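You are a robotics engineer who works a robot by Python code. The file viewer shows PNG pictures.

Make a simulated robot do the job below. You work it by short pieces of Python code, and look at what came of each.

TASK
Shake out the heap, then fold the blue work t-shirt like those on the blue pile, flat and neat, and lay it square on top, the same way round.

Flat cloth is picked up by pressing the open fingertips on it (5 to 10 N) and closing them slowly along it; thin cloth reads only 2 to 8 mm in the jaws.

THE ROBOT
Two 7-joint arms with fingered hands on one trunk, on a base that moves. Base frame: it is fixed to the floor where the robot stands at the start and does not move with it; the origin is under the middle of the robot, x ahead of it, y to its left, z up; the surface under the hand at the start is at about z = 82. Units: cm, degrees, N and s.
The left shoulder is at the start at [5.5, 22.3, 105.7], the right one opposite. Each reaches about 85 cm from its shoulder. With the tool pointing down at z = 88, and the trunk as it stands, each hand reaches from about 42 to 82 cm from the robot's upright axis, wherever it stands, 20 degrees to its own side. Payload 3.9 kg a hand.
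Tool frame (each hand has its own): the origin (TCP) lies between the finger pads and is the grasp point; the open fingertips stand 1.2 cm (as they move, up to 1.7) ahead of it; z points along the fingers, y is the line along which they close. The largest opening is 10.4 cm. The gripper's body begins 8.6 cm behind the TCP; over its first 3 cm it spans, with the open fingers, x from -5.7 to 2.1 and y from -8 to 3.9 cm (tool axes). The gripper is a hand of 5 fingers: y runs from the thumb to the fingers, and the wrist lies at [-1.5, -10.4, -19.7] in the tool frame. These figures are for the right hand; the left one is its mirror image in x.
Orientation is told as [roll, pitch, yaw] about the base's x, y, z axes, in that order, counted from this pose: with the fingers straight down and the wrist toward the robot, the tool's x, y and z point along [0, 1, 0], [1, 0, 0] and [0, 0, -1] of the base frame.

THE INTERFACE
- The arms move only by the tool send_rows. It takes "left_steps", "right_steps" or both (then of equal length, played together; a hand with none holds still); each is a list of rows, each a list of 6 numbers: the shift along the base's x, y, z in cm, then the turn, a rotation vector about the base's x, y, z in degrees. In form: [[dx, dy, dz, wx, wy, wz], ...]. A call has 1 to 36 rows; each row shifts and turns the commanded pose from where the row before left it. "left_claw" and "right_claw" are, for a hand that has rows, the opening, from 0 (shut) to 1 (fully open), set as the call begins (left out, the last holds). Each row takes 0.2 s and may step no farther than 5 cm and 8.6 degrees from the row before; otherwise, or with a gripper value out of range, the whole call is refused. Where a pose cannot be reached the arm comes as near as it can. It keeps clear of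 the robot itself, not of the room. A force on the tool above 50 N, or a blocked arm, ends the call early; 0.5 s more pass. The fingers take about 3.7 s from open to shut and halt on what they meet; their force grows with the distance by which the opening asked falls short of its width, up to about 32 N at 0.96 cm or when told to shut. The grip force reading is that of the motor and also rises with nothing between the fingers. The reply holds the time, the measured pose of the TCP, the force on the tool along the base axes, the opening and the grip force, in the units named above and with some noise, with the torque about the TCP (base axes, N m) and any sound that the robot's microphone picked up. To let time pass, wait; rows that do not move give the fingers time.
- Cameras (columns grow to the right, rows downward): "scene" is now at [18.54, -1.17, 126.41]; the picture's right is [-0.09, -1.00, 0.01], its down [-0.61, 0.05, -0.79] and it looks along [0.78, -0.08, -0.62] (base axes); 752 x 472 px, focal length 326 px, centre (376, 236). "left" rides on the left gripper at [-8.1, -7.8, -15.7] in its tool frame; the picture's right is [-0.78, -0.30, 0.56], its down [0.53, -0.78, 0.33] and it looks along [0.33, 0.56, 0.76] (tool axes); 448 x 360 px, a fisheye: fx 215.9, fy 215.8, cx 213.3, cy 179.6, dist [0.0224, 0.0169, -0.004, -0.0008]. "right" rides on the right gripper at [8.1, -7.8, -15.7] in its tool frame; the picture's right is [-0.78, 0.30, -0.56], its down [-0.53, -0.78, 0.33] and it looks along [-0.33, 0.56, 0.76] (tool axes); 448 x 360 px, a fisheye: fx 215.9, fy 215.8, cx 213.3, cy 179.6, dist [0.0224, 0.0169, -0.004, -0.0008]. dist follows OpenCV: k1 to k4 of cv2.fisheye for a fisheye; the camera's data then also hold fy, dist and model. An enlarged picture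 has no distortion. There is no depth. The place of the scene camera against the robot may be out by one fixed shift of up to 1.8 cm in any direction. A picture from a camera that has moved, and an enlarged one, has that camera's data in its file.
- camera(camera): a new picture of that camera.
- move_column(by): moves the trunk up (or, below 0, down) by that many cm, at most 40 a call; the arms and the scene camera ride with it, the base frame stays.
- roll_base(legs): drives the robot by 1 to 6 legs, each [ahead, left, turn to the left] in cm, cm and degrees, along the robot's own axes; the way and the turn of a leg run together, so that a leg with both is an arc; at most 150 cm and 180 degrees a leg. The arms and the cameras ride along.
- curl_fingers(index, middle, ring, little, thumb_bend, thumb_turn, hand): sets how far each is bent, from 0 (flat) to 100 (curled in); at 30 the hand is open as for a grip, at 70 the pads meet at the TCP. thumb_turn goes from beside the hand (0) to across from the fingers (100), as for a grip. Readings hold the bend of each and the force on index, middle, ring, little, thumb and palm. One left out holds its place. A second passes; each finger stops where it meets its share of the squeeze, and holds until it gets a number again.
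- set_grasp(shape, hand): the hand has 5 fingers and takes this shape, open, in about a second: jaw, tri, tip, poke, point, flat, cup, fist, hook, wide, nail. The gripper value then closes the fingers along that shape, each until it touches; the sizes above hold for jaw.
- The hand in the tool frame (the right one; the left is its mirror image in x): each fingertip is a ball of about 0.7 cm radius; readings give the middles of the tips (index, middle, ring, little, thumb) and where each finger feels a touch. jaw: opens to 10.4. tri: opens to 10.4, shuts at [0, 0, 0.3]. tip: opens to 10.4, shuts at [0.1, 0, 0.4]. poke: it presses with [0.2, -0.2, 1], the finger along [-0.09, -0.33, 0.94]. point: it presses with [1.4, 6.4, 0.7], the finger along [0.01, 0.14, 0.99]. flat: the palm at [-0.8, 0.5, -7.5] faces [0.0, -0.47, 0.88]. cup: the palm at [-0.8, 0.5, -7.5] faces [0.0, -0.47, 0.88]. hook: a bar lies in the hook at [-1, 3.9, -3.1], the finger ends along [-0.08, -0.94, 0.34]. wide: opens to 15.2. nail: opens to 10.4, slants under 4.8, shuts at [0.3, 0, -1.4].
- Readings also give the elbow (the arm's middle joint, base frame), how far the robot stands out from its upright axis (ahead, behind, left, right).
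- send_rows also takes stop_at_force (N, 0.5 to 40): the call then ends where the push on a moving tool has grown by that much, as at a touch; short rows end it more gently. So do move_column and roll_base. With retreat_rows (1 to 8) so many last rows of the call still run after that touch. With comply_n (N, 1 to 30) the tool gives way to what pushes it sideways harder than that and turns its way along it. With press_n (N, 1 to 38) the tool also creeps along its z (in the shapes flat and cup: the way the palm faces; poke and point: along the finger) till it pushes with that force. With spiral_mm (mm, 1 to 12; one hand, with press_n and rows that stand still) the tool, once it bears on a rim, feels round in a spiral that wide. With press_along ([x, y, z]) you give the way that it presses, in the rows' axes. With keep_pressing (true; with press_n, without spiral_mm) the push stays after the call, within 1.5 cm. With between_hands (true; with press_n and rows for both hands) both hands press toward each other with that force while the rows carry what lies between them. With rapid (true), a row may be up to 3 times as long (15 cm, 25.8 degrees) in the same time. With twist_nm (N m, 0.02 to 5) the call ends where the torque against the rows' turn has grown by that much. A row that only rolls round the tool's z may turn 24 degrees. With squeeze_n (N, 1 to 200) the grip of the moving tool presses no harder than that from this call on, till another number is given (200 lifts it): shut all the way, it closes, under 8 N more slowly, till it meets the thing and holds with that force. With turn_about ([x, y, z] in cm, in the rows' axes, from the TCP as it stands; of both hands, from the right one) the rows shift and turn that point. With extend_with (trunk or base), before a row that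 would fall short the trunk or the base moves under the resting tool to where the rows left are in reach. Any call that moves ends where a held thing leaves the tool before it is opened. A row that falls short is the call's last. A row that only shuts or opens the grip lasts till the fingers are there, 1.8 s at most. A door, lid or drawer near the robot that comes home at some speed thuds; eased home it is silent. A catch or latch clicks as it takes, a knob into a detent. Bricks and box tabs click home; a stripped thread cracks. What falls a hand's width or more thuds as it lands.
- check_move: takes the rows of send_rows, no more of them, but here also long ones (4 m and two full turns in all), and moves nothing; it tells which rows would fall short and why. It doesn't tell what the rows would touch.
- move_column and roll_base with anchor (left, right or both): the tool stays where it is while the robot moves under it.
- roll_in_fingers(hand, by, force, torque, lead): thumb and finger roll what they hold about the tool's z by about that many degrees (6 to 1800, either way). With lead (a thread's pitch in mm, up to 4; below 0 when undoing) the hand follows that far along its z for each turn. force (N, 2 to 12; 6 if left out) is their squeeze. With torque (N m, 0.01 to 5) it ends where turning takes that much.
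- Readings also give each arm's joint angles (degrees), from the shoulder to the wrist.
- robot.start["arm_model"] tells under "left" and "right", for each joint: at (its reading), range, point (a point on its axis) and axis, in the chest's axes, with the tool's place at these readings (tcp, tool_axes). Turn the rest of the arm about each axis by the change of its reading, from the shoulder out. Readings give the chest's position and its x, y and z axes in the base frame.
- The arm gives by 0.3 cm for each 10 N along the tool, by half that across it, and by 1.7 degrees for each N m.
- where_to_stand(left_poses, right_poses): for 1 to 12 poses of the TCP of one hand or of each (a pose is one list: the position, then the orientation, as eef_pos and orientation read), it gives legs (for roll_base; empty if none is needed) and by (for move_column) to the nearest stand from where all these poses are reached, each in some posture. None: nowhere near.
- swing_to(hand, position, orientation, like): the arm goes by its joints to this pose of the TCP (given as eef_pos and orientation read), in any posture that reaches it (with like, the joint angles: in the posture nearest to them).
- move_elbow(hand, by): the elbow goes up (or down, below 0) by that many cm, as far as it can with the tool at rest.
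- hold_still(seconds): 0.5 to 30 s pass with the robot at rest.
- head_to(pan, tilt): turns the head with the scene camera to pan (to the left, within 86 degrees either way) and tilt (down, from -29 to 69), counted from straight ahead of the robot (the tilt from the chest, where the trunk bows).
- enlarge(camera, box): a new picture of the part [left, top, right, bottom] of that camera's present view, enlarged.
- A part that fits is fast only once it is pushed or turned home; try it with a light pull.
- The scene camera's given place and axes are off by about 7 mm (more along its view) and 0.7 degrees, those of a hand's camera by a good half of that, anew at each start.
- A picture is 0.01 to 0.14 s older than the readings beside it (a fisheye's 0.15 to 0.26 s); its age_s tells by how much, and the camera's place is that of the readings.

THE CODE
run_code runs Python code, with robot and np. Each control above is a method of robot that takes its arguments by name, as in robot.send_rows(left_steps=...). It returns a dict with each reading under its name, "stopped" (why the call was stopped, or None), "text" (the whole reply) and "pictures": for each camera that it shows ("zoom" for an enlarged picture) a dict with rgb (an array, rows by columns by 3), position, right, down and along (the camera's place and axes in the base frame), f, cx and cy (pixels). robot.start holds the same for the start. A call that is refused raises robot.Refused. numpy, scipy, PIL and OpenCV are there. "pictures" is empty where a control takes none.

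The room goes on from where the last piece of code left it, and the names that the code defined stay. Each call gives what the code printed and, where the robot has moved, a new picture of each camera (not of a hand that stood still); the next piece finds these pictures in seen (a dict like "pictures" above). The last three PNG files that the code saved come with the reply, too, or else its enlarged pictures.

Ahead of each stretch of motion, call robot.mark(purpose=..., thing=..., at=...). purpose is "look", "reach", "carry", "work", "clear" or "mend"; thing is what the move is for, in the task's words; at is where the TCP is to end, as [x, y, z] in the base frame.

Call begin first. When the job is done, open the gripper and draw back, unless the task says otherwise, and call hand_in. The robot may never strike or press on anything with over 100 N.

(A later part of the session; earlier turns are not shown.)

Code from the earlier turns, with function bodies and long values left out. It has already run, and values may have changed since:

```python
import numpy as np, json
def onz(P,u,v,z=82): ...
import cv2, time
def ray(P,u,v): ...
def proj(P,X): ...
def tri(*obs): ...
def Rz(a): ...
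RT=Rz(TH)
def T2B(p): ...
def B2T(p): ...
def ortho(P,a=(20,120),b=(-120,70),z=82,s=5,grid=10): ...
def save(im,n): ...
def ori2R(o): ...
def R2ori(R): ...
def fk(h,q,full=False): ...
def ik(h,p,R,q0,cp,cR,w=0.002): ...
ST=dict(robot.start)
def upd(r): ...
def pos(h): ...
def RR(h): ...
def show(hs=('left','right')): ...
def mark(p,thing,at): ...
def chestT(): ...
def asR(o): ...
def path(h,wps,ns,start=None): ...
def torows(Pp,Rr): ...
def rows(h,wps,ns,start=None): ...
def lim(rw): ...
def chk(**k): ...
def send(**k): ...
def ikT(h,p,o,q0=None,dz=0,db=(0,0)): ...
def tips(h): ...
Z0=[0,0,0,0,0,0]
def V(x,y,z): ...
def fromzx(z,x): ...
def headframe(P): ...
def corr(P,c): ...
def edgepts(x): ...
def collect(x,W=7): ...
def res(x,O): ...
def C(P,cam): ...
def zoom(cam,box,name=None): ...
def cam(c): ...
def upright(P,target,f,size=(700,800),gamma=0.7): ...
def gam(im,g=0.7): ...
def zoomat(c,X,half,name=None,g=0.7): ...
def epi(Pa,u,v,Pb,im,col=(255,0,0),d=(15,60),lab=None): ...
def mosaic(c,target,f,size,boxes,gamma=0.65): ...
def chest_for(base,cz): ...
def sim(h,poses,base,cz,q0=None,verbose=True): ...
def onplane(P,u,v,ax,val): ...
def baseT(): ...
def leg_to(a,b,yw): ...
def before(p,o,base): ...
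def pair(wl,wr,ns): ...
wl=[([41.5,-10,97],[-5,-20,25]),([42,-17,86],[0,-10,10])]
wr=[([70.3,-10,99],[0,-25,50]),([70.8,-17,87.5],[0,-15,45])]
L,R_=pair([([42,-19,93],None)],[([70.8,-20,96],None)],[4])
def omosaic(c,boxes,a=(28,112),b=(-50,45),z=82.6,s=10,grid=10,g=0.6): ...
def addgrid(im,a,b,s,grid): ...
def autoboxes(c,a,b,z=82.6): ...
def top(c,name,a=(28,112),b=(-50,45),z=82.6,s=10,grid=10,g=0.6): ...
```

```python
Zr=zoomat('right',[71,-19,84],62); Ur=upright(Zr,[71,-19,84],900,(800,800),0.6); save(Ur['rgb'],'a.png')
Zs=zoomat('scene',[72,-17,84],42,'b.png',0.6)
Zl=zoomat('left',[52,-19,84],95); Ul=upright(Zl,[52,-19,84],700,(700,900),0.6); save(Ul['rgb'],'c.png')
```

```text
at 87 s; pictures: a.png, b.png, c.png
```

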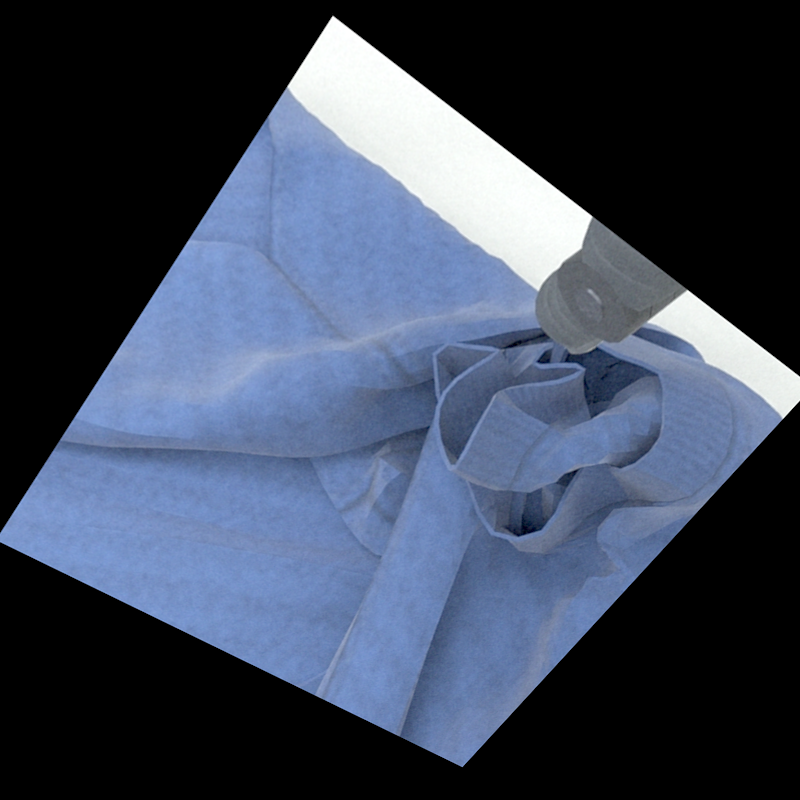

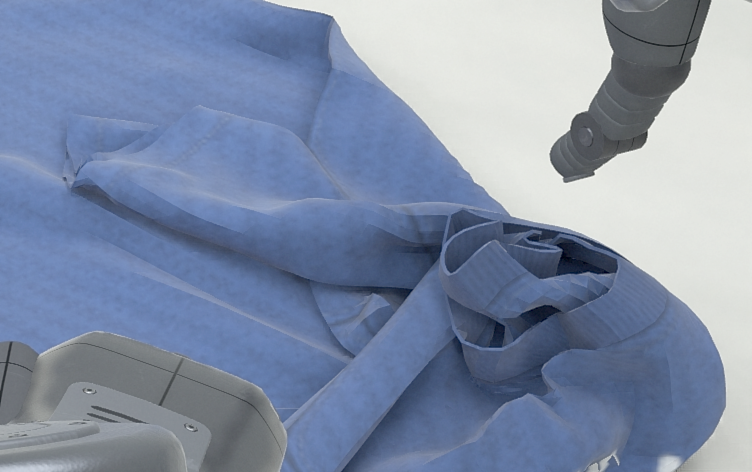

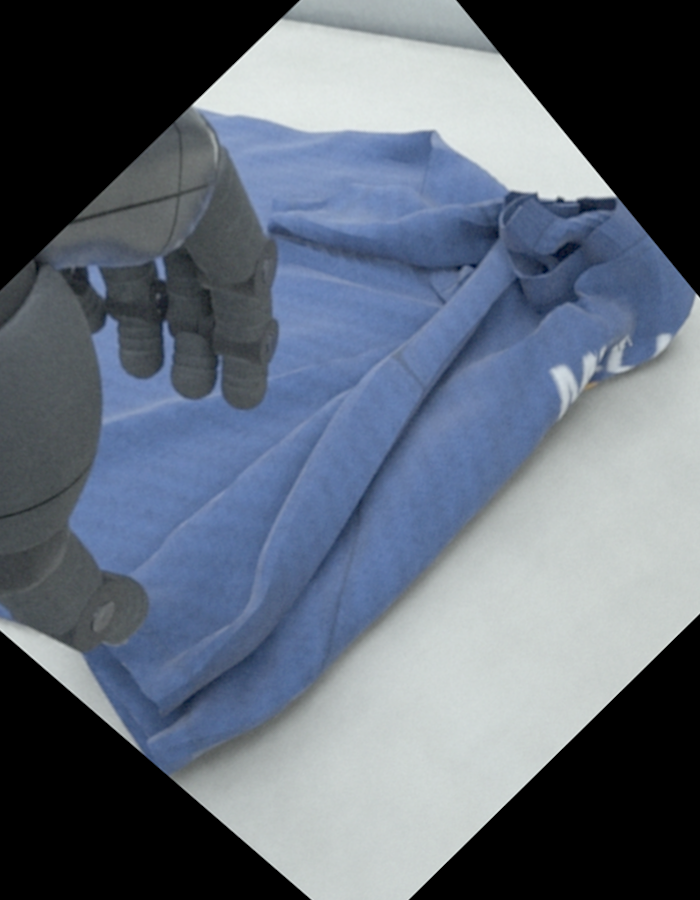

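```python
for n,r,s in [('A',(436,352),(450,213)),('B',(452,468),(450,274)),('C',(497,392),(497,240)),('D',(583,369),(562,250)),('E',(522,540),(490,350)),('F',(660,385),(618,260)),('G',(570,500),(560,315)),('backbit',(382,457),(372,296)),('Gridge',(310,457),(310,280)),('Gcorner',(62,441),(75,188))]:
    X,e=tri((Ur,*r),(Zs,*s)); print(n,B2T(X).round(1),e)
Zr2=zoomat('right',[60,-19,85],50); Ur2=upright(Zr2,[61,-19,85],900,(700,700),0.6); save(Ur2['rgb'],'a.png')
Zl2=zoomat('left',[64,-20,85],45); Ul2=upright(Zl2,[64,-20,85],1500,(700,700),0.6); save(Ul2['rgb'],'b.png')
Zr3=zoomat('right',[73,-22,87],28); Ur3=upright(Zr3,[73,-22,87],1900,(700,700),0.55); save(Ur3['rgb'],'c.png')
```

```text
A [ 70.6 -19.7  87.8] [0.43, 0.43]
B [ 66.9 -20.9  88.2] [0.43, 0.43]
C [ 69.  -21.7  89. ] [0.38, 0.38]
D [ 70.1 -23.8  89. ] [0.38, 0.38]
E [ 66.2 -23.2  86.4] [0.32, 0.32]
F [ 69.  -25.6  90.5] [0.35, 0.35]
G [ 66.4 -24.4  89.1] [0.04, 0.04]
backbit [ 69.2 -18.4  83.4] [0.44, 0.44]
Gridge [ 69.  -16.   82.8] [0.48, 0.48]
Gcorner [68.8 -6.  81.1] [1.37, 1.37]
at 87 s; pictures: a.png, b.png, c.png
```

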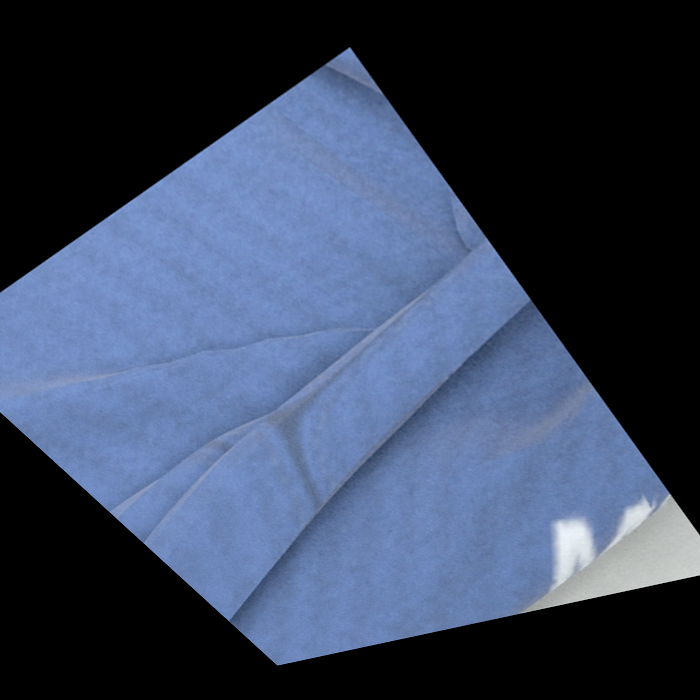

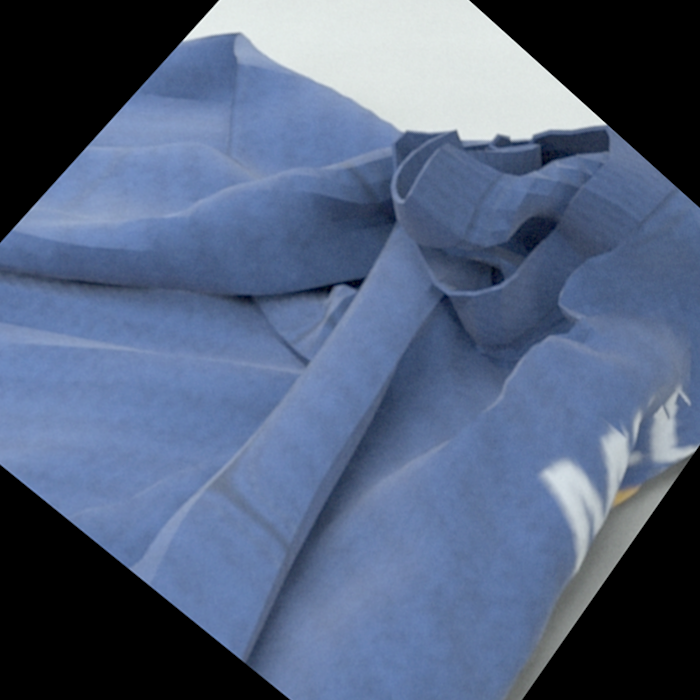

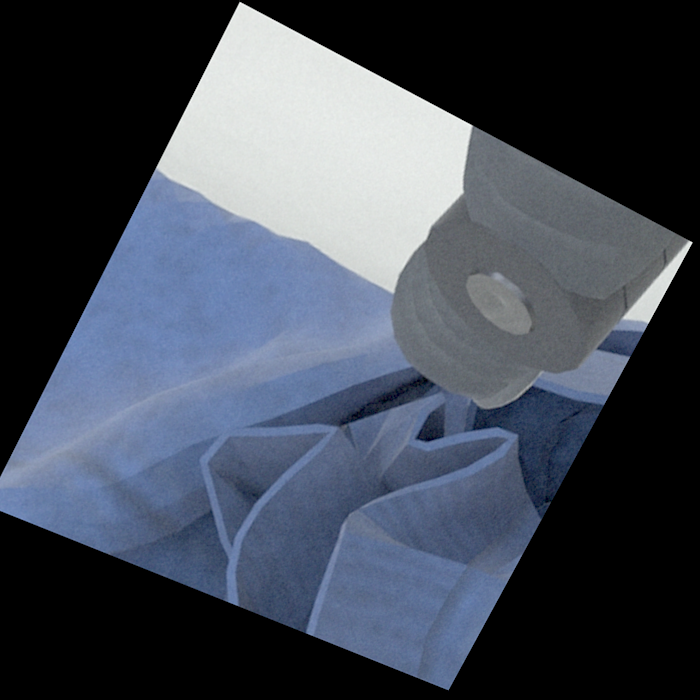

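```python
for n,r,s in [('seamL',(277,417),(219,484)),('seamR',(322,505),(291,545))]:
    X,e=tri((Ur2,*r),(Ul2,*s)); print(n,B2T(X).round(1),e)
for n,r,s in [('ridgeSeam',(Ur,378,352),(Ul2,362,170)),('ridgebot',(Ur,312,460),(Ul2,257,297)),('armpit',(Ur,271,255),(Ul2,232,160)),('A',(Ur,436,352),(Ul2,402,135)),('crest',(Ur,245,372),(Ul2,200,205))]:
    X,e=tri(r,s); print(n,B2T(X).round(1),e)
def flip(q): 
    q=np.array(q,float); q[4]+=180 if q[4]<0 else -180; q[5]*=-1; q[6]+=180 if q[6]<0 else -180; return q
qf=flip(ST['right_joint angles'])
for base,cz in [((8,-18,0),106),((6,-20,0),106)]:
    print(base)
    sim('right',[([57,-19.5,95],[0,0,70]),([57,-19.5,84],[0,0,70]),([48,-32,97],[0,0,60]),([40.5,-41,85],[0,10,45])],base,cz,q0=[95,40,-85,100,60,-60,30])
    sim('left',[([70.5,-11,84],[0,0,-10]),([80,-22,98],[0,-20,-15]),([91,-30,86],[0,-30,-25])],base,cz)
```

```text
seamL [ 58.3 -18.5  84.7] [0.1, 0.1]
seamR [ 57.2 -20.8  84.2] [0.28, 0.28]
ridgeSeam [ 71.1 -18.3  86.5] [0.04, 0.04]
ridgebot [ 68.5 -16.3  83.2] [0.41, 0.41]
armpit [ 76.  -12.7  83.5] [0.27, 0.27]
A [ 70.3 -20.   88.2] [0.21, 0.21]
crest [ 70.2 -13.8  85. ] [0.31, 0.31]
(8, -18, 0)
  right [ 57. -20.  95.] [ 98.  32. -72. 101.  93. -70.  -1.] 0.0 elbow [ 43. -56. 106.]
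  right [ 57. -20.  84.] [ 88.  34. -78. 104.  83. -60.  -2.] 0.0 elbow [ 42. -57. 100.]
  right [ 48 -32  97] [100.  60. -66. 126.  99. -73.   9.] 0.0 elbow [ 32. -68. 106.]
  right [ 40. -41.  85.] [ 93.  81. -81. 141.  86. -67.  15.] 0.9 elbow [ 21. -72. 105.]
  left [ 70. -11.  84.] [ 82.  25. -67.  88.  46. -79.  48.] 0.0 elbow [43. 16. 97.]
  left [ 80 -22  98] [ 95.   7. -66.  66.  38. -65.  43.] 0.0 elbow [ 47.   7. 104.]
  left [ 91 -30  86] [ 90. -19. -64.   7.  53. -15.   7.] 2.5 elbow [ 44.  -8. 101.]
(6, -20, 0)
  right [ 57. -20.  95.] [ 98.  28. -72.  95.  92. -71.  -2.] 0.0 elbow [ 42. -56. 106.]
  right [ 57. -20.  84.] [ 88.  29. -78.  98.  83. -61.  -4.] 0.0 elbow [ 41. -57. 100.]
  right [ 48 -32  97] [ 99.  54. -67. 122.  97. -73.  10.] 0.0 elbow [ 33. -68. 106.]
  right [ 40. -41.  85.] [ 88.  75. -75. 141.  81. -69.  21.] 0.0 elbow [ 22. -73. 104.]
  left [ 70. -11.  84.] [ 82.  25. -66.  84.  47. -76.  43.] 0.0 elbow [41. 15. 97.]
  left [ 80 -22  98] [ 95.   8. -66.  62.  40. -62.  39.] 0.0 elbow [ 45.   5. 104.]
  left [ 91 -30  86] [ 90. -17. -66.   7.  61. -14.   1.] 3.5 elbow [ 43.  -9. 101.]
at 87 s; pictures: none, as the robot has not moved
```

```python
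B2=(3,-23,0)
sim('right',[([57.5,-19.6,100],[0,0,70]),([57.5,-19.6,84],[0,0,75]),([48,-32,95],[0,0,65]),([40.5,-40,85],[0,5,55])],B2,120.3,q0=[75,40,-65,100,60,-60,30])
pL=before([52,8,108],[0,-10,-15],B2); pR=before([57.5,-19.6,98],[0,0,72],B2); print(pL[0],pR[0])
L=rows('left',[([42,-8,104],None),pL],[4,9]); chk(left_steps=L)
qR=sim('right',[([57.5,-19.6,98],[0,0,72])],B2,120.3,q0=[75,40,-65,100,60,-60,30])[0][0]
```

```text
right [ 58. -20. 100.] [ 76.  16. -66.  75.  81. -69. -18.] 0.0 elbow [ 36. -52. 113.]
  right [ 58. -20.  84.] [ 63.  12. -69.  63.  80. -57. -36.] 0.0 elbow [ 34. -50. 105.]
  right [ 48 -32  95] [ 62.  43. -63. 108.  77. -66.  -8.] 0.0 elbow [ 28. -66. 109.]
  right [ 40. -40.  85.] [ 47.  59. -66. 120.  62. -55.   2.] 0.0 elbow [ 19. -72. 108.]
[  6.56  25.89 108.  ] [31.52 12.88 98.  ]
left_steps (np.float64(7.8), np.float64(2.9), 13)
every row is in reach
left fingertips at the last pose, as now bent (base frame): [[0.0, 29.2, 108.2], [-1.4, 30.1, 108.2], [-2.7, 31.1, 108.6], [-4.0, 32.0, 109.9], [-4.4, 23.6, 107.1]]
  right [ 58. -20.  98.] [ 74.  15. -66.  73.  81. -68. -21.] 0.0 elbow [ 36. -52. 112.]
at 87 s; pictures: scene
```

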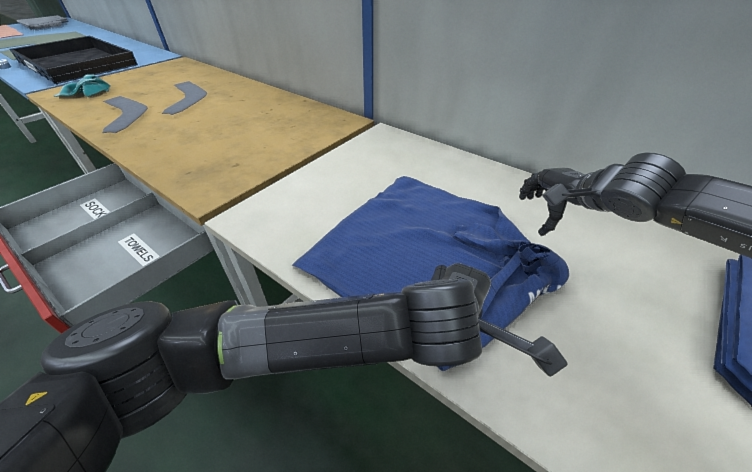

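```python
L=rows('left',[([36,-6,103],None),pL],[5,11]); R_=rows('right',[([66,-14,104],None),([52,2,106],[0,-10,80])],[5,11]); print(lim(L),lim(R_))
mark('reach','blue work t-shirt (near shoulder)',[57.5,-19.6,98])
r=send(left_steps=L,right_steps=R_,right_claw=0.45,left_claw=0.6)
upd(robot.roll_base(legs=[leg_to(*B2)]))
def swing(h,p,o,like=None):
    k=dict(hand=h,position=[float(x) for x in T2B(p)],orientation=[float(x) for x in R2ori(RT@asR(o))])
    if like is not None: k['like']=[float(x) for x in like]
    return upd(robot.swing_to(**k))
swing('right',[57.5,-19.6,98],[0,0,72],qR)
upd(robot.head_to(pan=0,tilt=48)); show()
```

```text
(np.float64(4.7), np.float64(2.4), 16) (np.float64(2.5), np.float64(3.2), 16)
left T [ 55.3   6.2 107.9] ori [ -0. -10. -14.] gap 6.07 grip 0.0 F [0.1, 0.0, 0.5] ff [0.0, 0.0, 0.0, 0.0, 0.0, 0.0] q [73, 74, -58, 115, 71, -62, 27]
right T [ 57.5 -19.6  98. ] ori [ 0.  0. 72.] gap 4.7 grip 0.1 F [-0.1, 0.3, -0.1] ff [0.0, 0.1, 0.0, 0.0, 0.0, 0.0] q [72, 15, -65, 81, 76, -69, -13]
base T [  6.7 -25.6] 0.2 chest [  4.3 -25.5 120.3] bow 1.3 trunk [-31.7, 7.4] out [58.0, 36.0, 61.0, 36.0] t 99.8
at 100 s; pictures: scene, right, left
```

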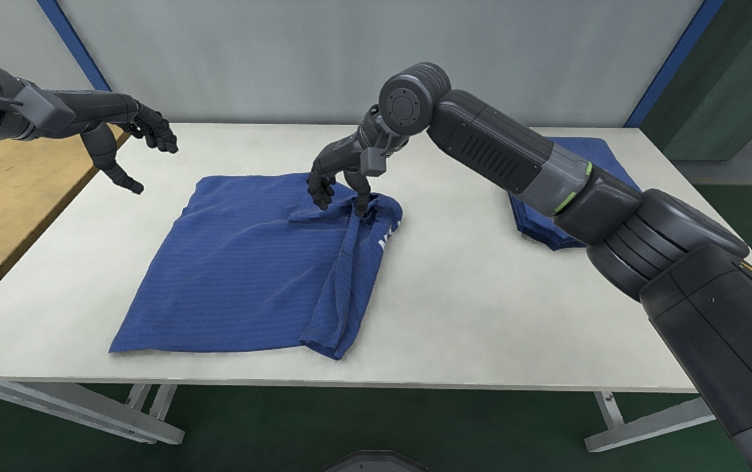

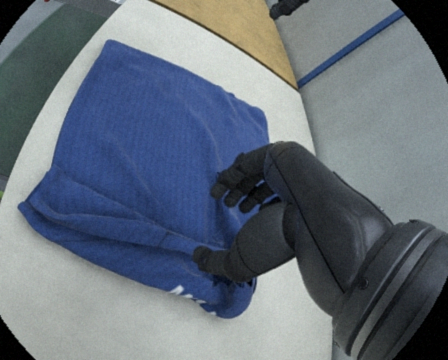

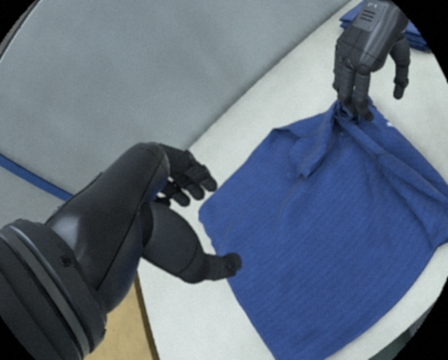

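```python
def leg_to(a,b,yw):
    c=baseT(); th=np.radians(yw-c[2]); d=Rz(-np.radians(c[2])-th/2)@[a-c[0],b-c[1],0]
    k=1 if abs(th)<1e-4 else (th/2)/np.sin(th/2)
    return [float(d[0]*k),float(d[1]*k),float(yw-c[2])]
top('scene','a.png',a=(30,100),b=(-35,38),s=12)
kw=dict(a=(45,75),b=(-32,-8),z=84.5,s=22,grid=5)
save(np.hstack([top('scene',None,**kw),top('right',None,**kw)]),'b.png')
top('left','c.png',a=(30,100),b=(-35,38),s=12);
```

```text
at 100 s; pictures: a.png, b.png, c.png
```

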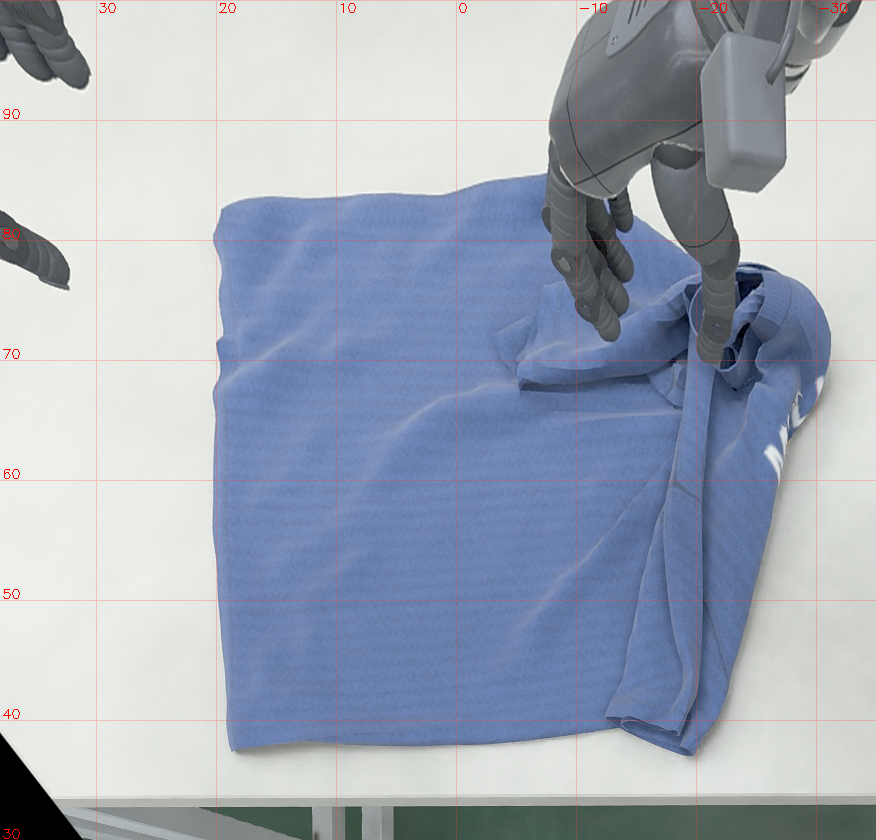

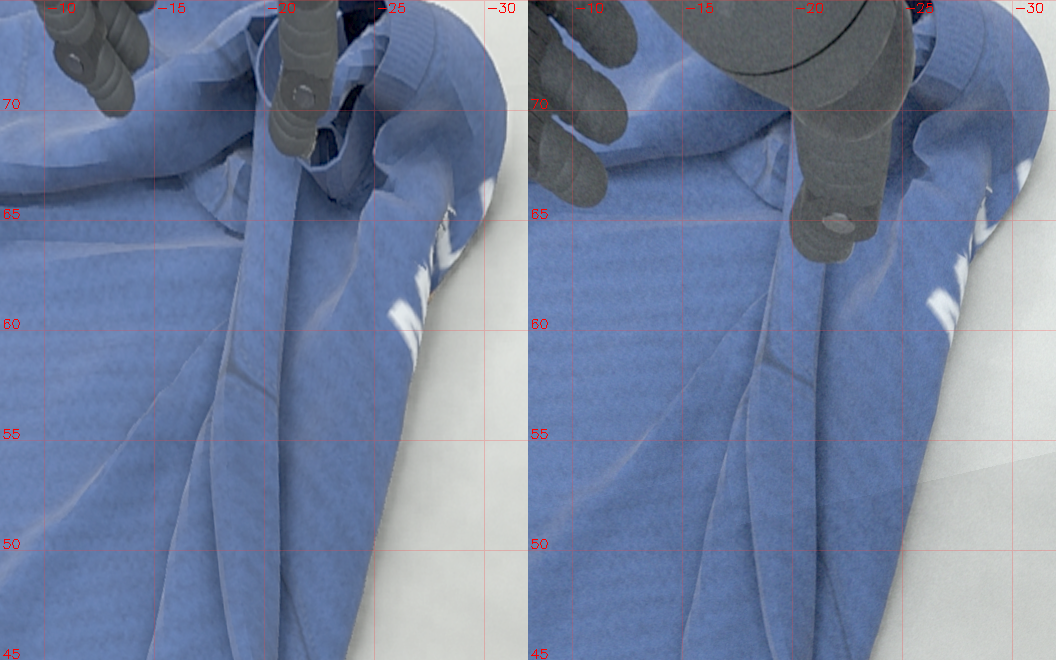

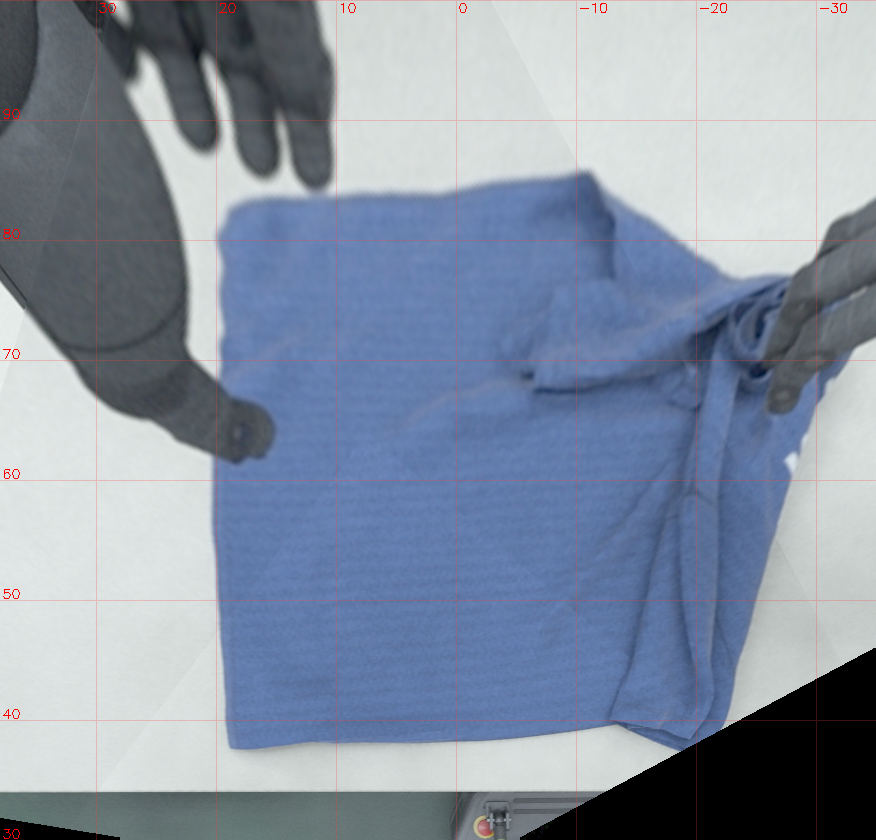

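```python
mark('reach','blue work t-shirt (near shoulder)',[59,-19.6,84.1])
r=send(right_steps=rows('right',[([58.8,-19.6,88],[0,0,80]),([58.8,-19.6,84.1],None)],[4,4]),right_claw=0.37)
show(['right']); Zr=zoomat('right',[59,-19.6,84],55,'a.png',0.6)
r=send(right_steps=[Z0],right_claw=0); show(['right'])
Zr=zoomat('right',[59,-19.6,84],55,'b.png',0.6); Zs=zoomat('scene',[59,-19.6,85],40,'c.png',0.6)
```

```text
right T [ 58.8 -19.6  84.1] ori [ 0.  0. 80.] gap 3.7 grip 0.1 F [0.1, 0.3, 0.0] ff [0.0, 0.1, 0.1, 0.0, 0.0, 0.0] q [62, 10, -68, 64, 79, -59, -38]
base T [  6.7 -25.6] 0.2 chest [  4.3 -25.5 120.3] bow 1.3 trunk [-31.7, 7.4] out [59.0, 36.0, 61.0, 34.0] t 101.7
right T [ 58.8 -19.6  84.1] ori [ 0.  0. 80.] gap 0.0 grip 32.0 F [0.0, 0.4, 0.3] ff [0.0, 0.0, 0.1, 0.0, 0.0, 0.0] q [62, 10, -68, 64, 79, -59, -38]
base T [  6.7 -25.6] 0.2 chest [  4.3 -25.5 120.3] bow 1.3 trunk [-31.7, 7.4] out [59.0, 36.0, 61.0, 34.0] t 104.0
at 104 s; pictures: scene, right, a.png, b.png, c.png
```

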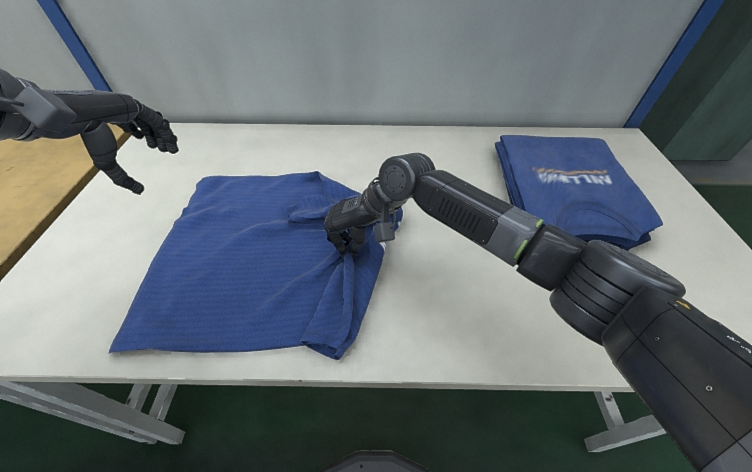

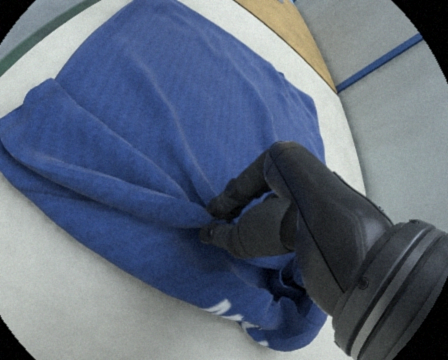

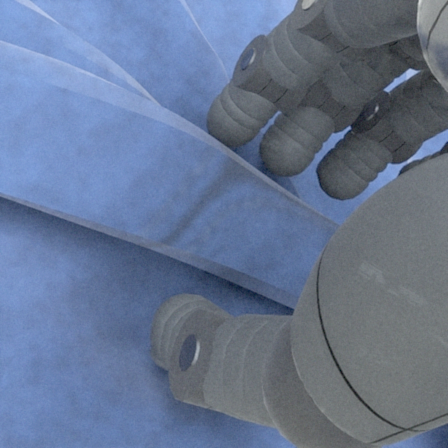

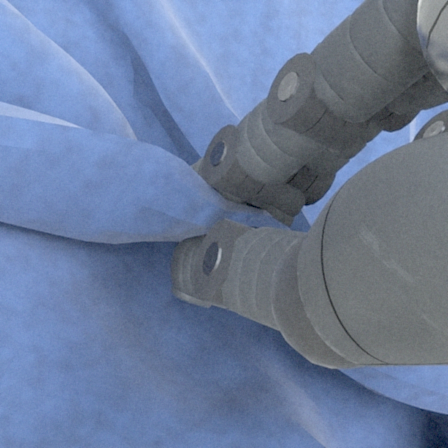

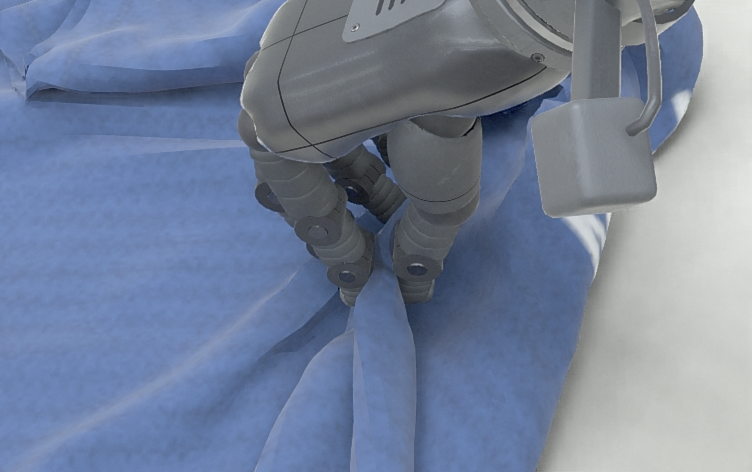

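```python
w1=[([57.5,-21,88],None),([52,-28,93],[0,0,75])]
chk(right_steps=rows('right',w1+[([45,-36,90],[0,5,70]),([41.5,-39.5,85],[0,10,65])],[3,4,4,4]))
mark('work','blue work t-shirt (spread the near shoulder)',[41.5,-39.5,85])
r=send(right_steps=rows('right',w1,[3,5])); show(['right'])
Zs=zoomat('scene',[58,-22,85],90,'a.png',0.6)
```

```text
right_steps (np.float64(3.1), np.float64(1.8), 15)
every row is in reach
right fingertips at the last pose, as now bent (base frame): [[51.8, -23.0, 84.5], [53.3, -23.1, 84.4], [55.2, -23.6, 84.9], [56.7, -23.3, 86.1], [52.3, -24.5, 84.7]]
right T [ 51.9 -28.1  93. ] ori [-0. -0. 75.] gap 0.0 grip 32.4 F [-0.2, 0.3, 0.0] ff [0.1, 0.0, 0.0, 0.0, 0.0, 0.1] q [63, 32, -65, 99, 77, -66, -16]
base T [  6.7 -25.6] 0.2 chest [  4.2 -25.6 120.3] bow 1.3 trunk [-31.7, 7.4] out [55.0, 36.0, 61.0, 45.0] t 106.3
at 107 s; pictures: scene, right, a.png
```

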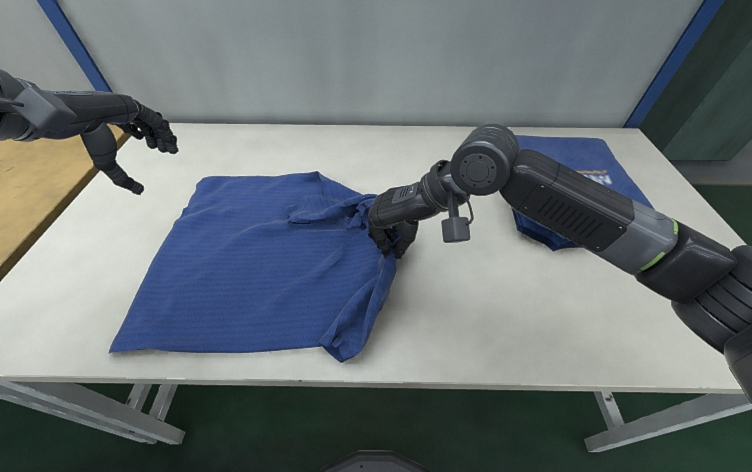

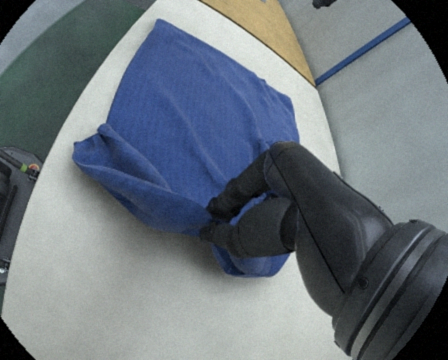

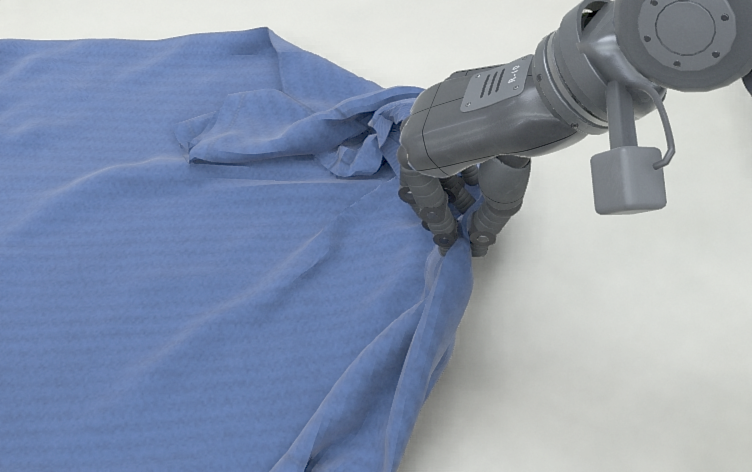

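```python
r=send(right_steps=rows('right',[([46,-35,91],[0,4,72]),([42.5,-38.5,86],[0,8,70])],[4,4])); show(['right'])
top('scene','a.png',a=(28,100),b=(-52,28),s=11); top('left','b.png',a=(28,100),b=(-52,28),s=11);
```

```text
right T [ 42.5 -38.5  86. ] ori [ 0.  8. 70.] gap 0.0 grip 32.5 F [-0.1, 0.7, -0.1] ff [0.0, 0.0, 0.0, 0.0, 0.1, 0.0] q [51, 51, -68, 119, 68, -64, -8]
base T [  6.7 -25.6] 0.2 chest [  4.2 -25.6 120.3] bow 1.2 trunk [-31.7, 7.4] out [55.0, 36.0, 61.0, 54.0] t 108.9
at 111 s; pictures: scene, right, a.png, b.png
```

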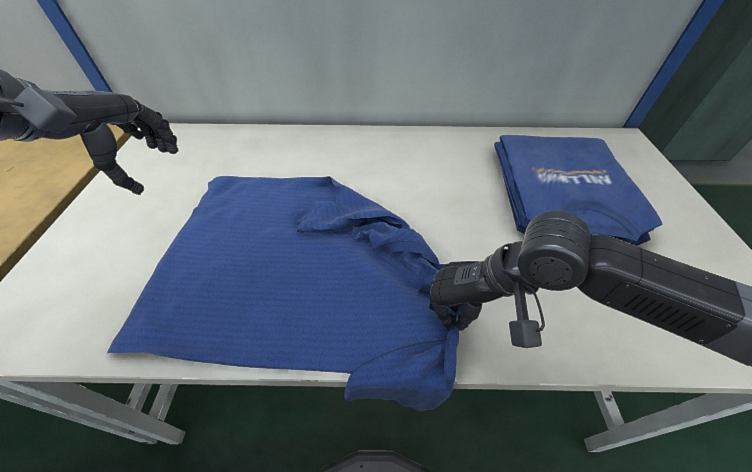

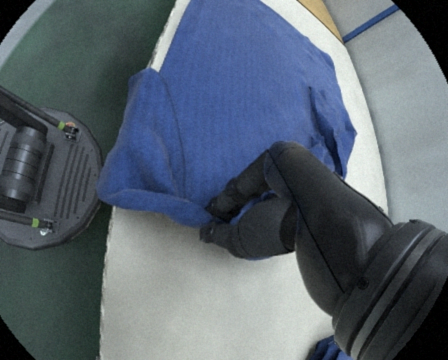

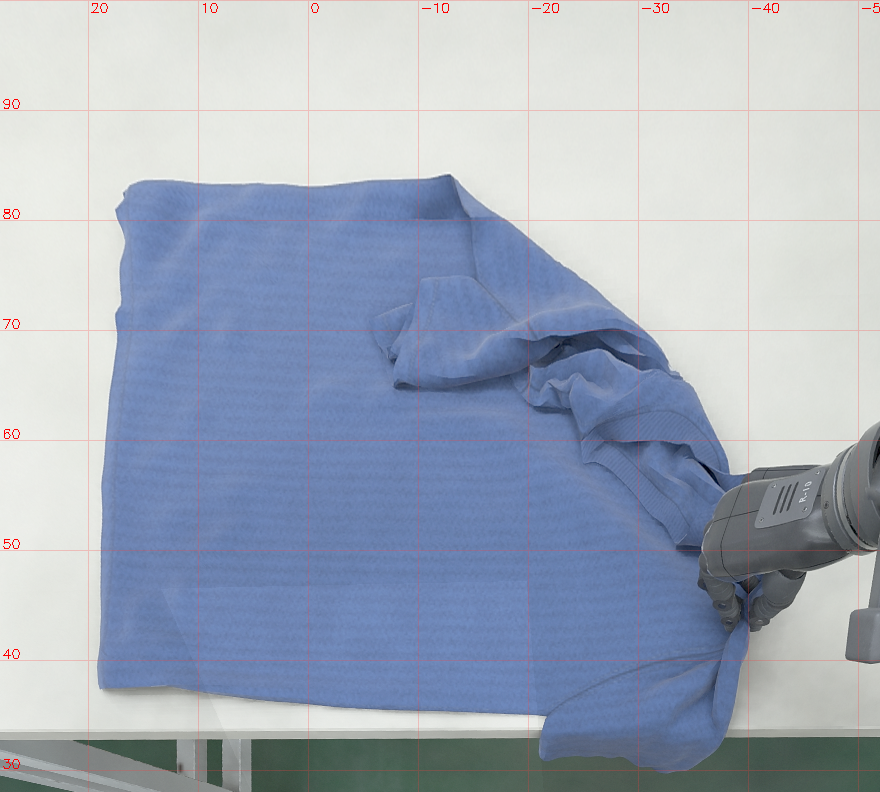

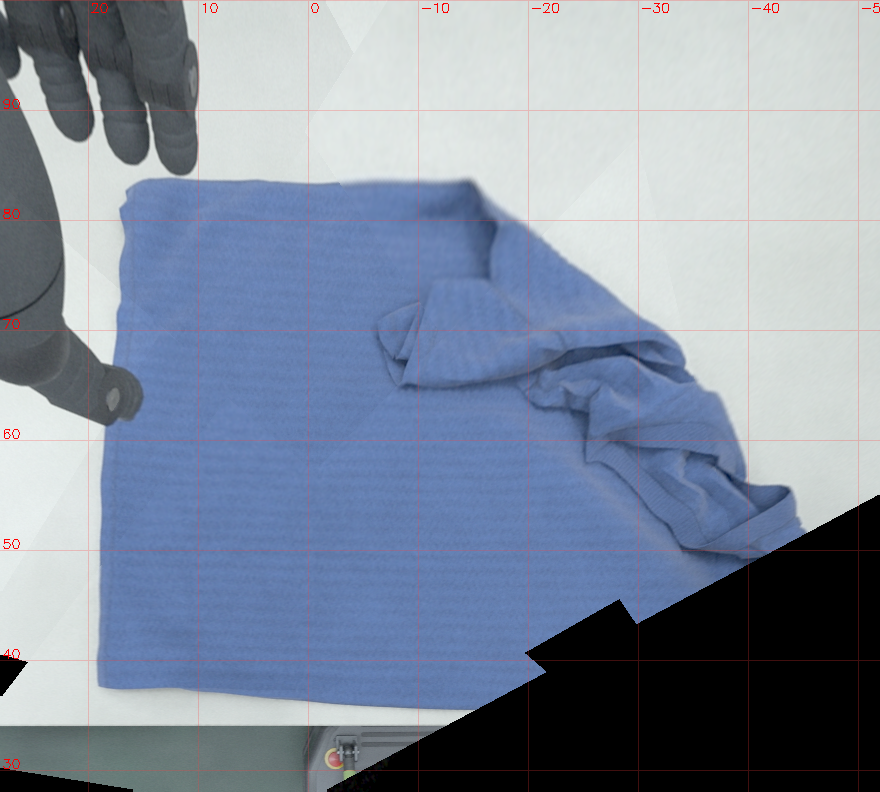

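```python
Zs=zoomat('scene',[66,-21,84],42,'a.png',0.55)
Zl=zoomat('left',[66,-21,84],45); Ul=upright(Zl,[66,-21,84],1700,(800,700),0.55); save(Ul['rgb'],'b.png')
top('scene','c.png',a=(48,88),b=(-44,-2),z=84,s=20,grid=5,g=0.55);
```

```text
at 111 s; pictures: a.png, b.png, c.png
```

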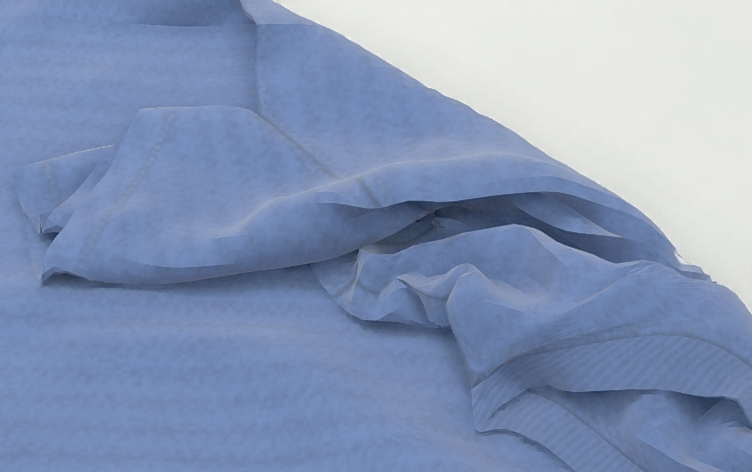

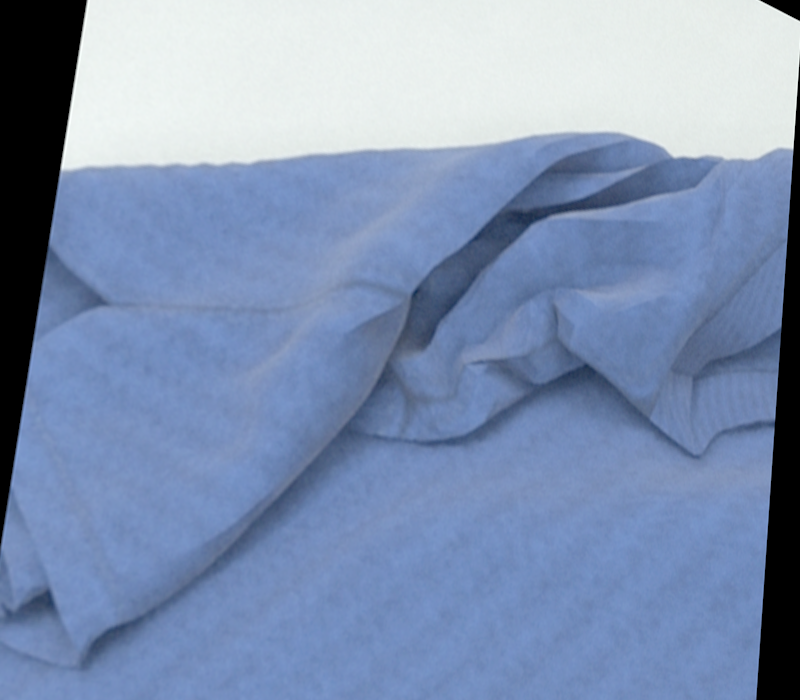

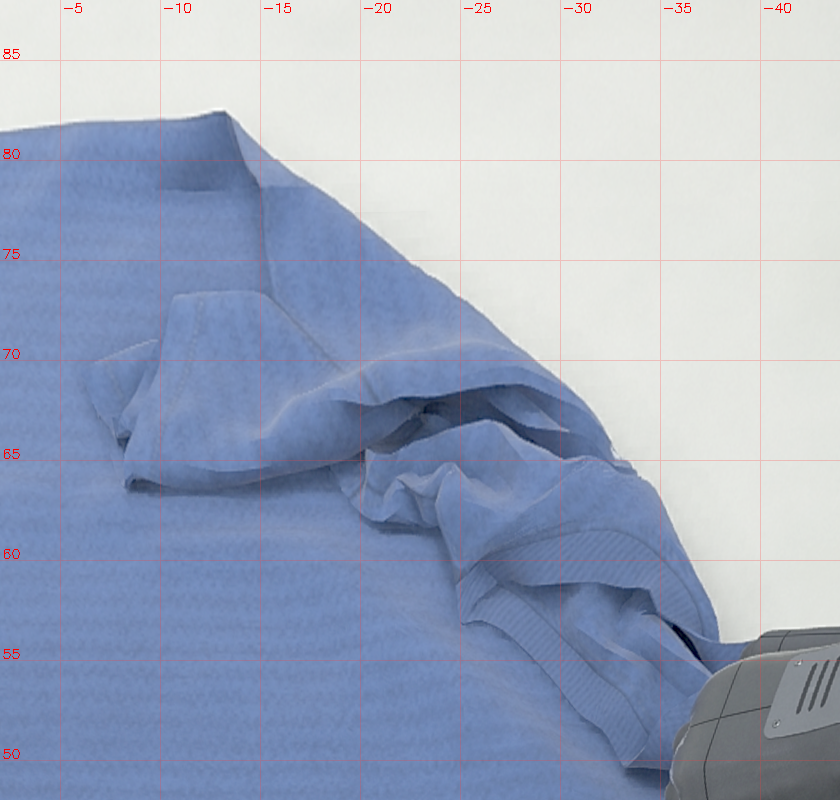

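```python
for n,s,l in [('p1',(468,265),(557,291)),('p2',(397,277),(463,360)),('p3',(357,251),(392,366)),('tipedge',(360,320),(440,442)),('ridge',(520,226),(545,217)),('neck',(477,431),(698,455)),('frontridge',(380,207),(412,293)),('slv',(44,283),(80,665)),('armpit',(257,112),(108,302))]:
    X,e=tri((Zs,*s),(Ul,*l)); print(n,B2T(X).round(1),e)
chk(left_steps=rows('left',[([62.5,-22,95],[0,0,-5]),([62.5,-22,84],None),([70,-31,96],[0,-10,-30]),([80,-41,86],[0,-25,-50])],[9,4,6,6]))
sim('left',[([62.5,-22,84],[0,0,-5]),([70,-31,96],[0,-10,-30]),([80,-41,86],[0,-25,-45])],baseT(),120.3);
sim('left',[([62.5,-22,84],[0,0,-5]),([70,-31,96],[0,-10,-30]),([80,-41,86],[0,-25,-45])],baseT(),108);
sim('right',[([42.5,-38.5,86],[0,8,70])],baseT(),108);
```

```text
p1 [ 63.2 -24.6  85.9] [0.09, 0.09]
p2 [ 64.2 -21.9  84.2] [0.15, 0.15]
p3 [ 65.5 -20.2  84.2] [0.13, 0.13]
tipedge [ 63.6 -20.4  82.2] [0.1, 0.1]
ridge [ 65.5 -26.5  85.8] [0.17, 0.17]
neck [ 57.8 -25.1  82.9] [0.1, 0.1]
frontridge [ 65.7 -21.2  86.4] [0.12, 0.12]
slv [64.5 -8.1 83.1] [0.11, 0.11]
armpit [ 72.9 -15.7  84.5] [0.14, 0.14]
left_steps (np.float64(5.4), np.float64(4.5), 25)
left hand would fall short: row 24, 25 (row 24: the arm is stretched; short by 3.1 cm and 4.0 degrees; the last pose is in reach with the trunk moved by -25.0 cm; with extend_with the robot looks for a place from which the rows are in reach)
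left fingertips at the last pose, as now bent (base frame): [[91.9, -14.1, 87.3], [92.8, -12.7, 87.3], [93.5, -11.3, 87.7], [94.1, -9.7, 88.8], [86.2, -10.1, 84.1]]
  left [ 62. -22.  84.] [ 61.  20. -76.  84.  29. -70.  62.] 0.0 elbow [ 36.   6. 105.]
  left [ 70 -31  96] [ 73.  10. -72.  69.  46. -55.  30.] 0.0 elbow [ 40.   1. 111.]
  left [ 80 -41  86] [ 69. -19. -59.   7. 104. -16. -62.] 4.1 elbow [ 37. -15. 110.]
  left [ 62. -22.  84.] [ 79.  23. -73. 100.  40. -87.  65.] 0.0 elbow [41.  8. 98.]
  left [ 70 -31  96] [ 90.  12. -66.  79.  52. -70.  33.] 0.0 elbow [ 44.   2. 104.]
  left [ 80 -41  86] [ 82. -11. -58.  30.  68. -32. -18.] 0.0 elbow [ 43. -11.  99.]
  right [ 42. -38.  86.] [ 69.  54. -57. 133.  81. -78.   3.] 0.0 elbow [ 31. -73.  98.]
at 111 s; pictures: scene
```

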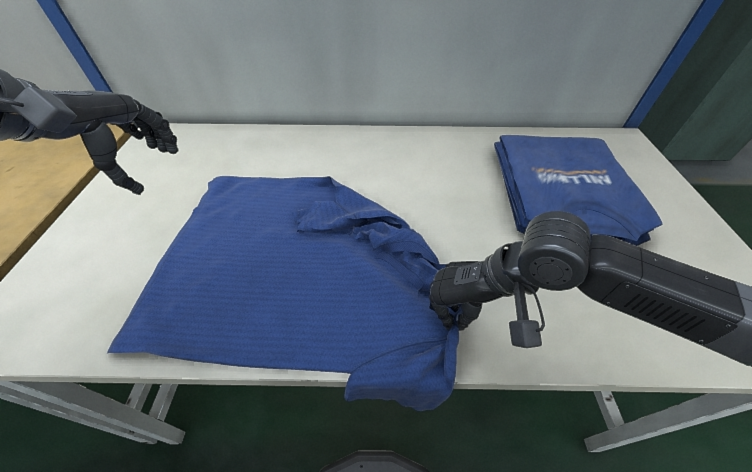

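```python
mark('reach','blue work t-shirt (far shoulder)',[63,-23.8,84.5])
r=send(left_steps=rows('left',[([62,-20,95],[0,-3,-15]),([62.8,-23.8,88.5],[0,0,-15])],[8,3]),left_claw=0.3)
Zl=zoomat('left',[63,-24,85],55,'a.png',0.6)
r=send(left_steps=rows('left',[([62.8,-23.8,84.5],None)],[4])); show(['left'])
Zl=zoomat('left',[63,-24,85],55,'b.png',0.6); Zs=zoomat('scene',[63,-24,85],40,'c.png',0.6)
```

```text
left T [ 62.8 -23.8  84.5] ori [  0.   0. -15.] gap 3.11 grip 0.0 F [0.1, 0.0, 0.4] ff [0.0, 0.0, 0.0, 0.1, 0.1, 0.0] q [63, 19, -77, 82, 35, -64, 51]
base T [  6.7 -25.6] 0.2 chest [  4.3 -25.8 120.3] bow 1.3 trunk [-31.7, 7.4] out [62.0, 36.0, 38.0, 54.0] t 115.4
at 116 s; pictures: scene, left, a.png, b.png, c.png
```

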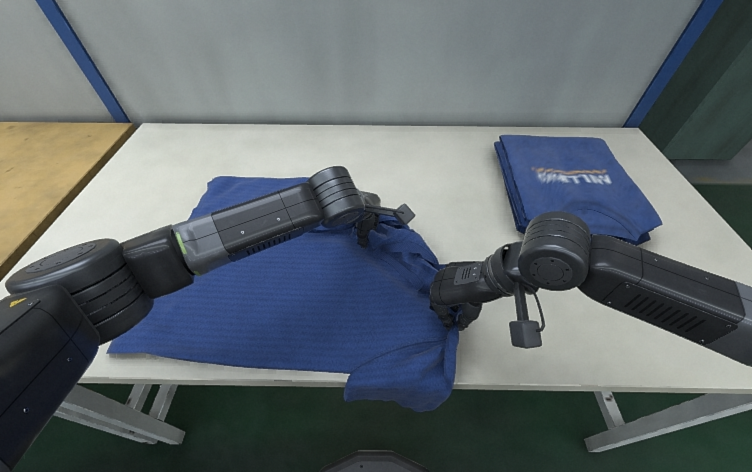

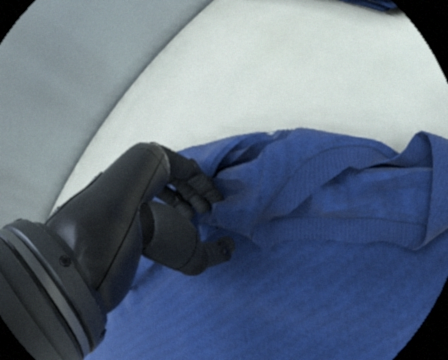

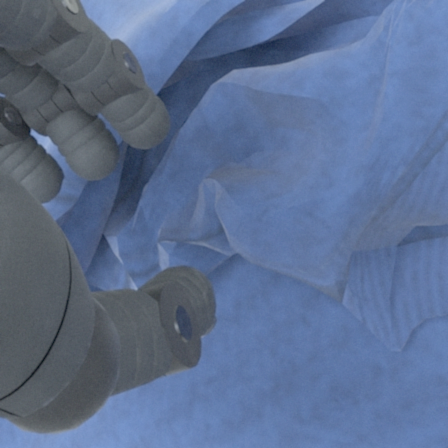

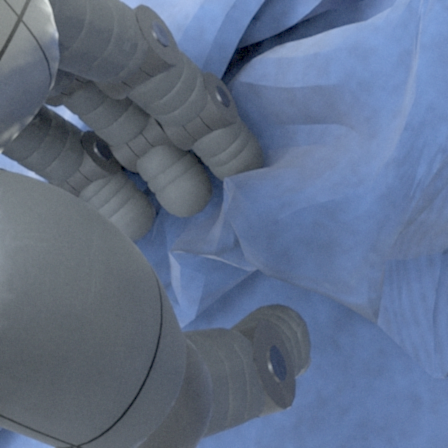

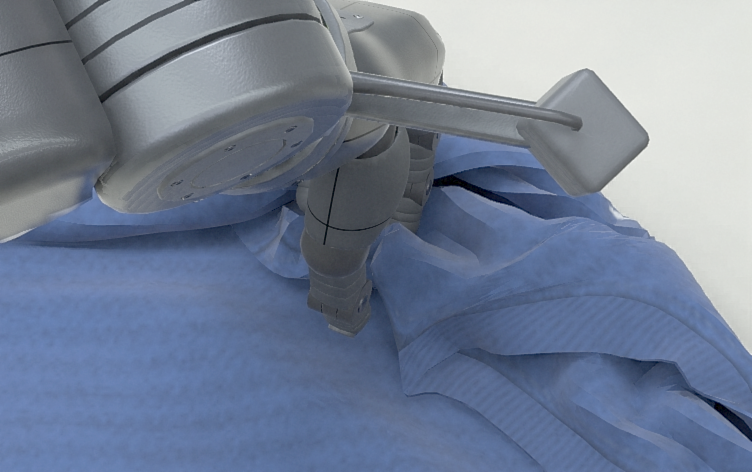

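```python
r=send(left_steps=[V(0,-0.2,-0.45)])
r=send(left_steps=[Z0],left_claw=0)
mark('work','blue work t-shirt (spread the far shoulder)',[73,-43,86])
r=send(left_steps=rows('left',[([63.2,-25,88],None),([66,-31,95],[0,-8,-25])],[3,4])); show()
Zs=zoomat('scene',[64,-26,86],85,'a.png',0.6)
```

```text
left T [ 66.1 -31.   95. ] ori [ -0.  -8. -25.] gap 0.0 grip 31.8 F [0.0, 0.1, -0.1] ff [0.0, 0.1, 0.0, 0.0, 0.0, 0.0] q [72, 12, -75, 78, 40, -61, 43]
right T [ 42.5 -38.6  86. ] ori [ 0.  8. 70.] gap 0.0 grip 31.6 F [0.2, 0.6, -0.1] ff [0.1, 0.0, 0.0, 0.1, 0.1, 0.0] q [51, 51, -68, 119, 68, -64, -8]
base T [  6.7 -25.6] 0.2 chest [  4.3 -25.8 120.3] bow 1.3 trunk [-31.7, 7.4] out [64.0, 36.0, 34.0, 54.0] t 125.1
at 125 s; pictures: scene, left, a.png
```

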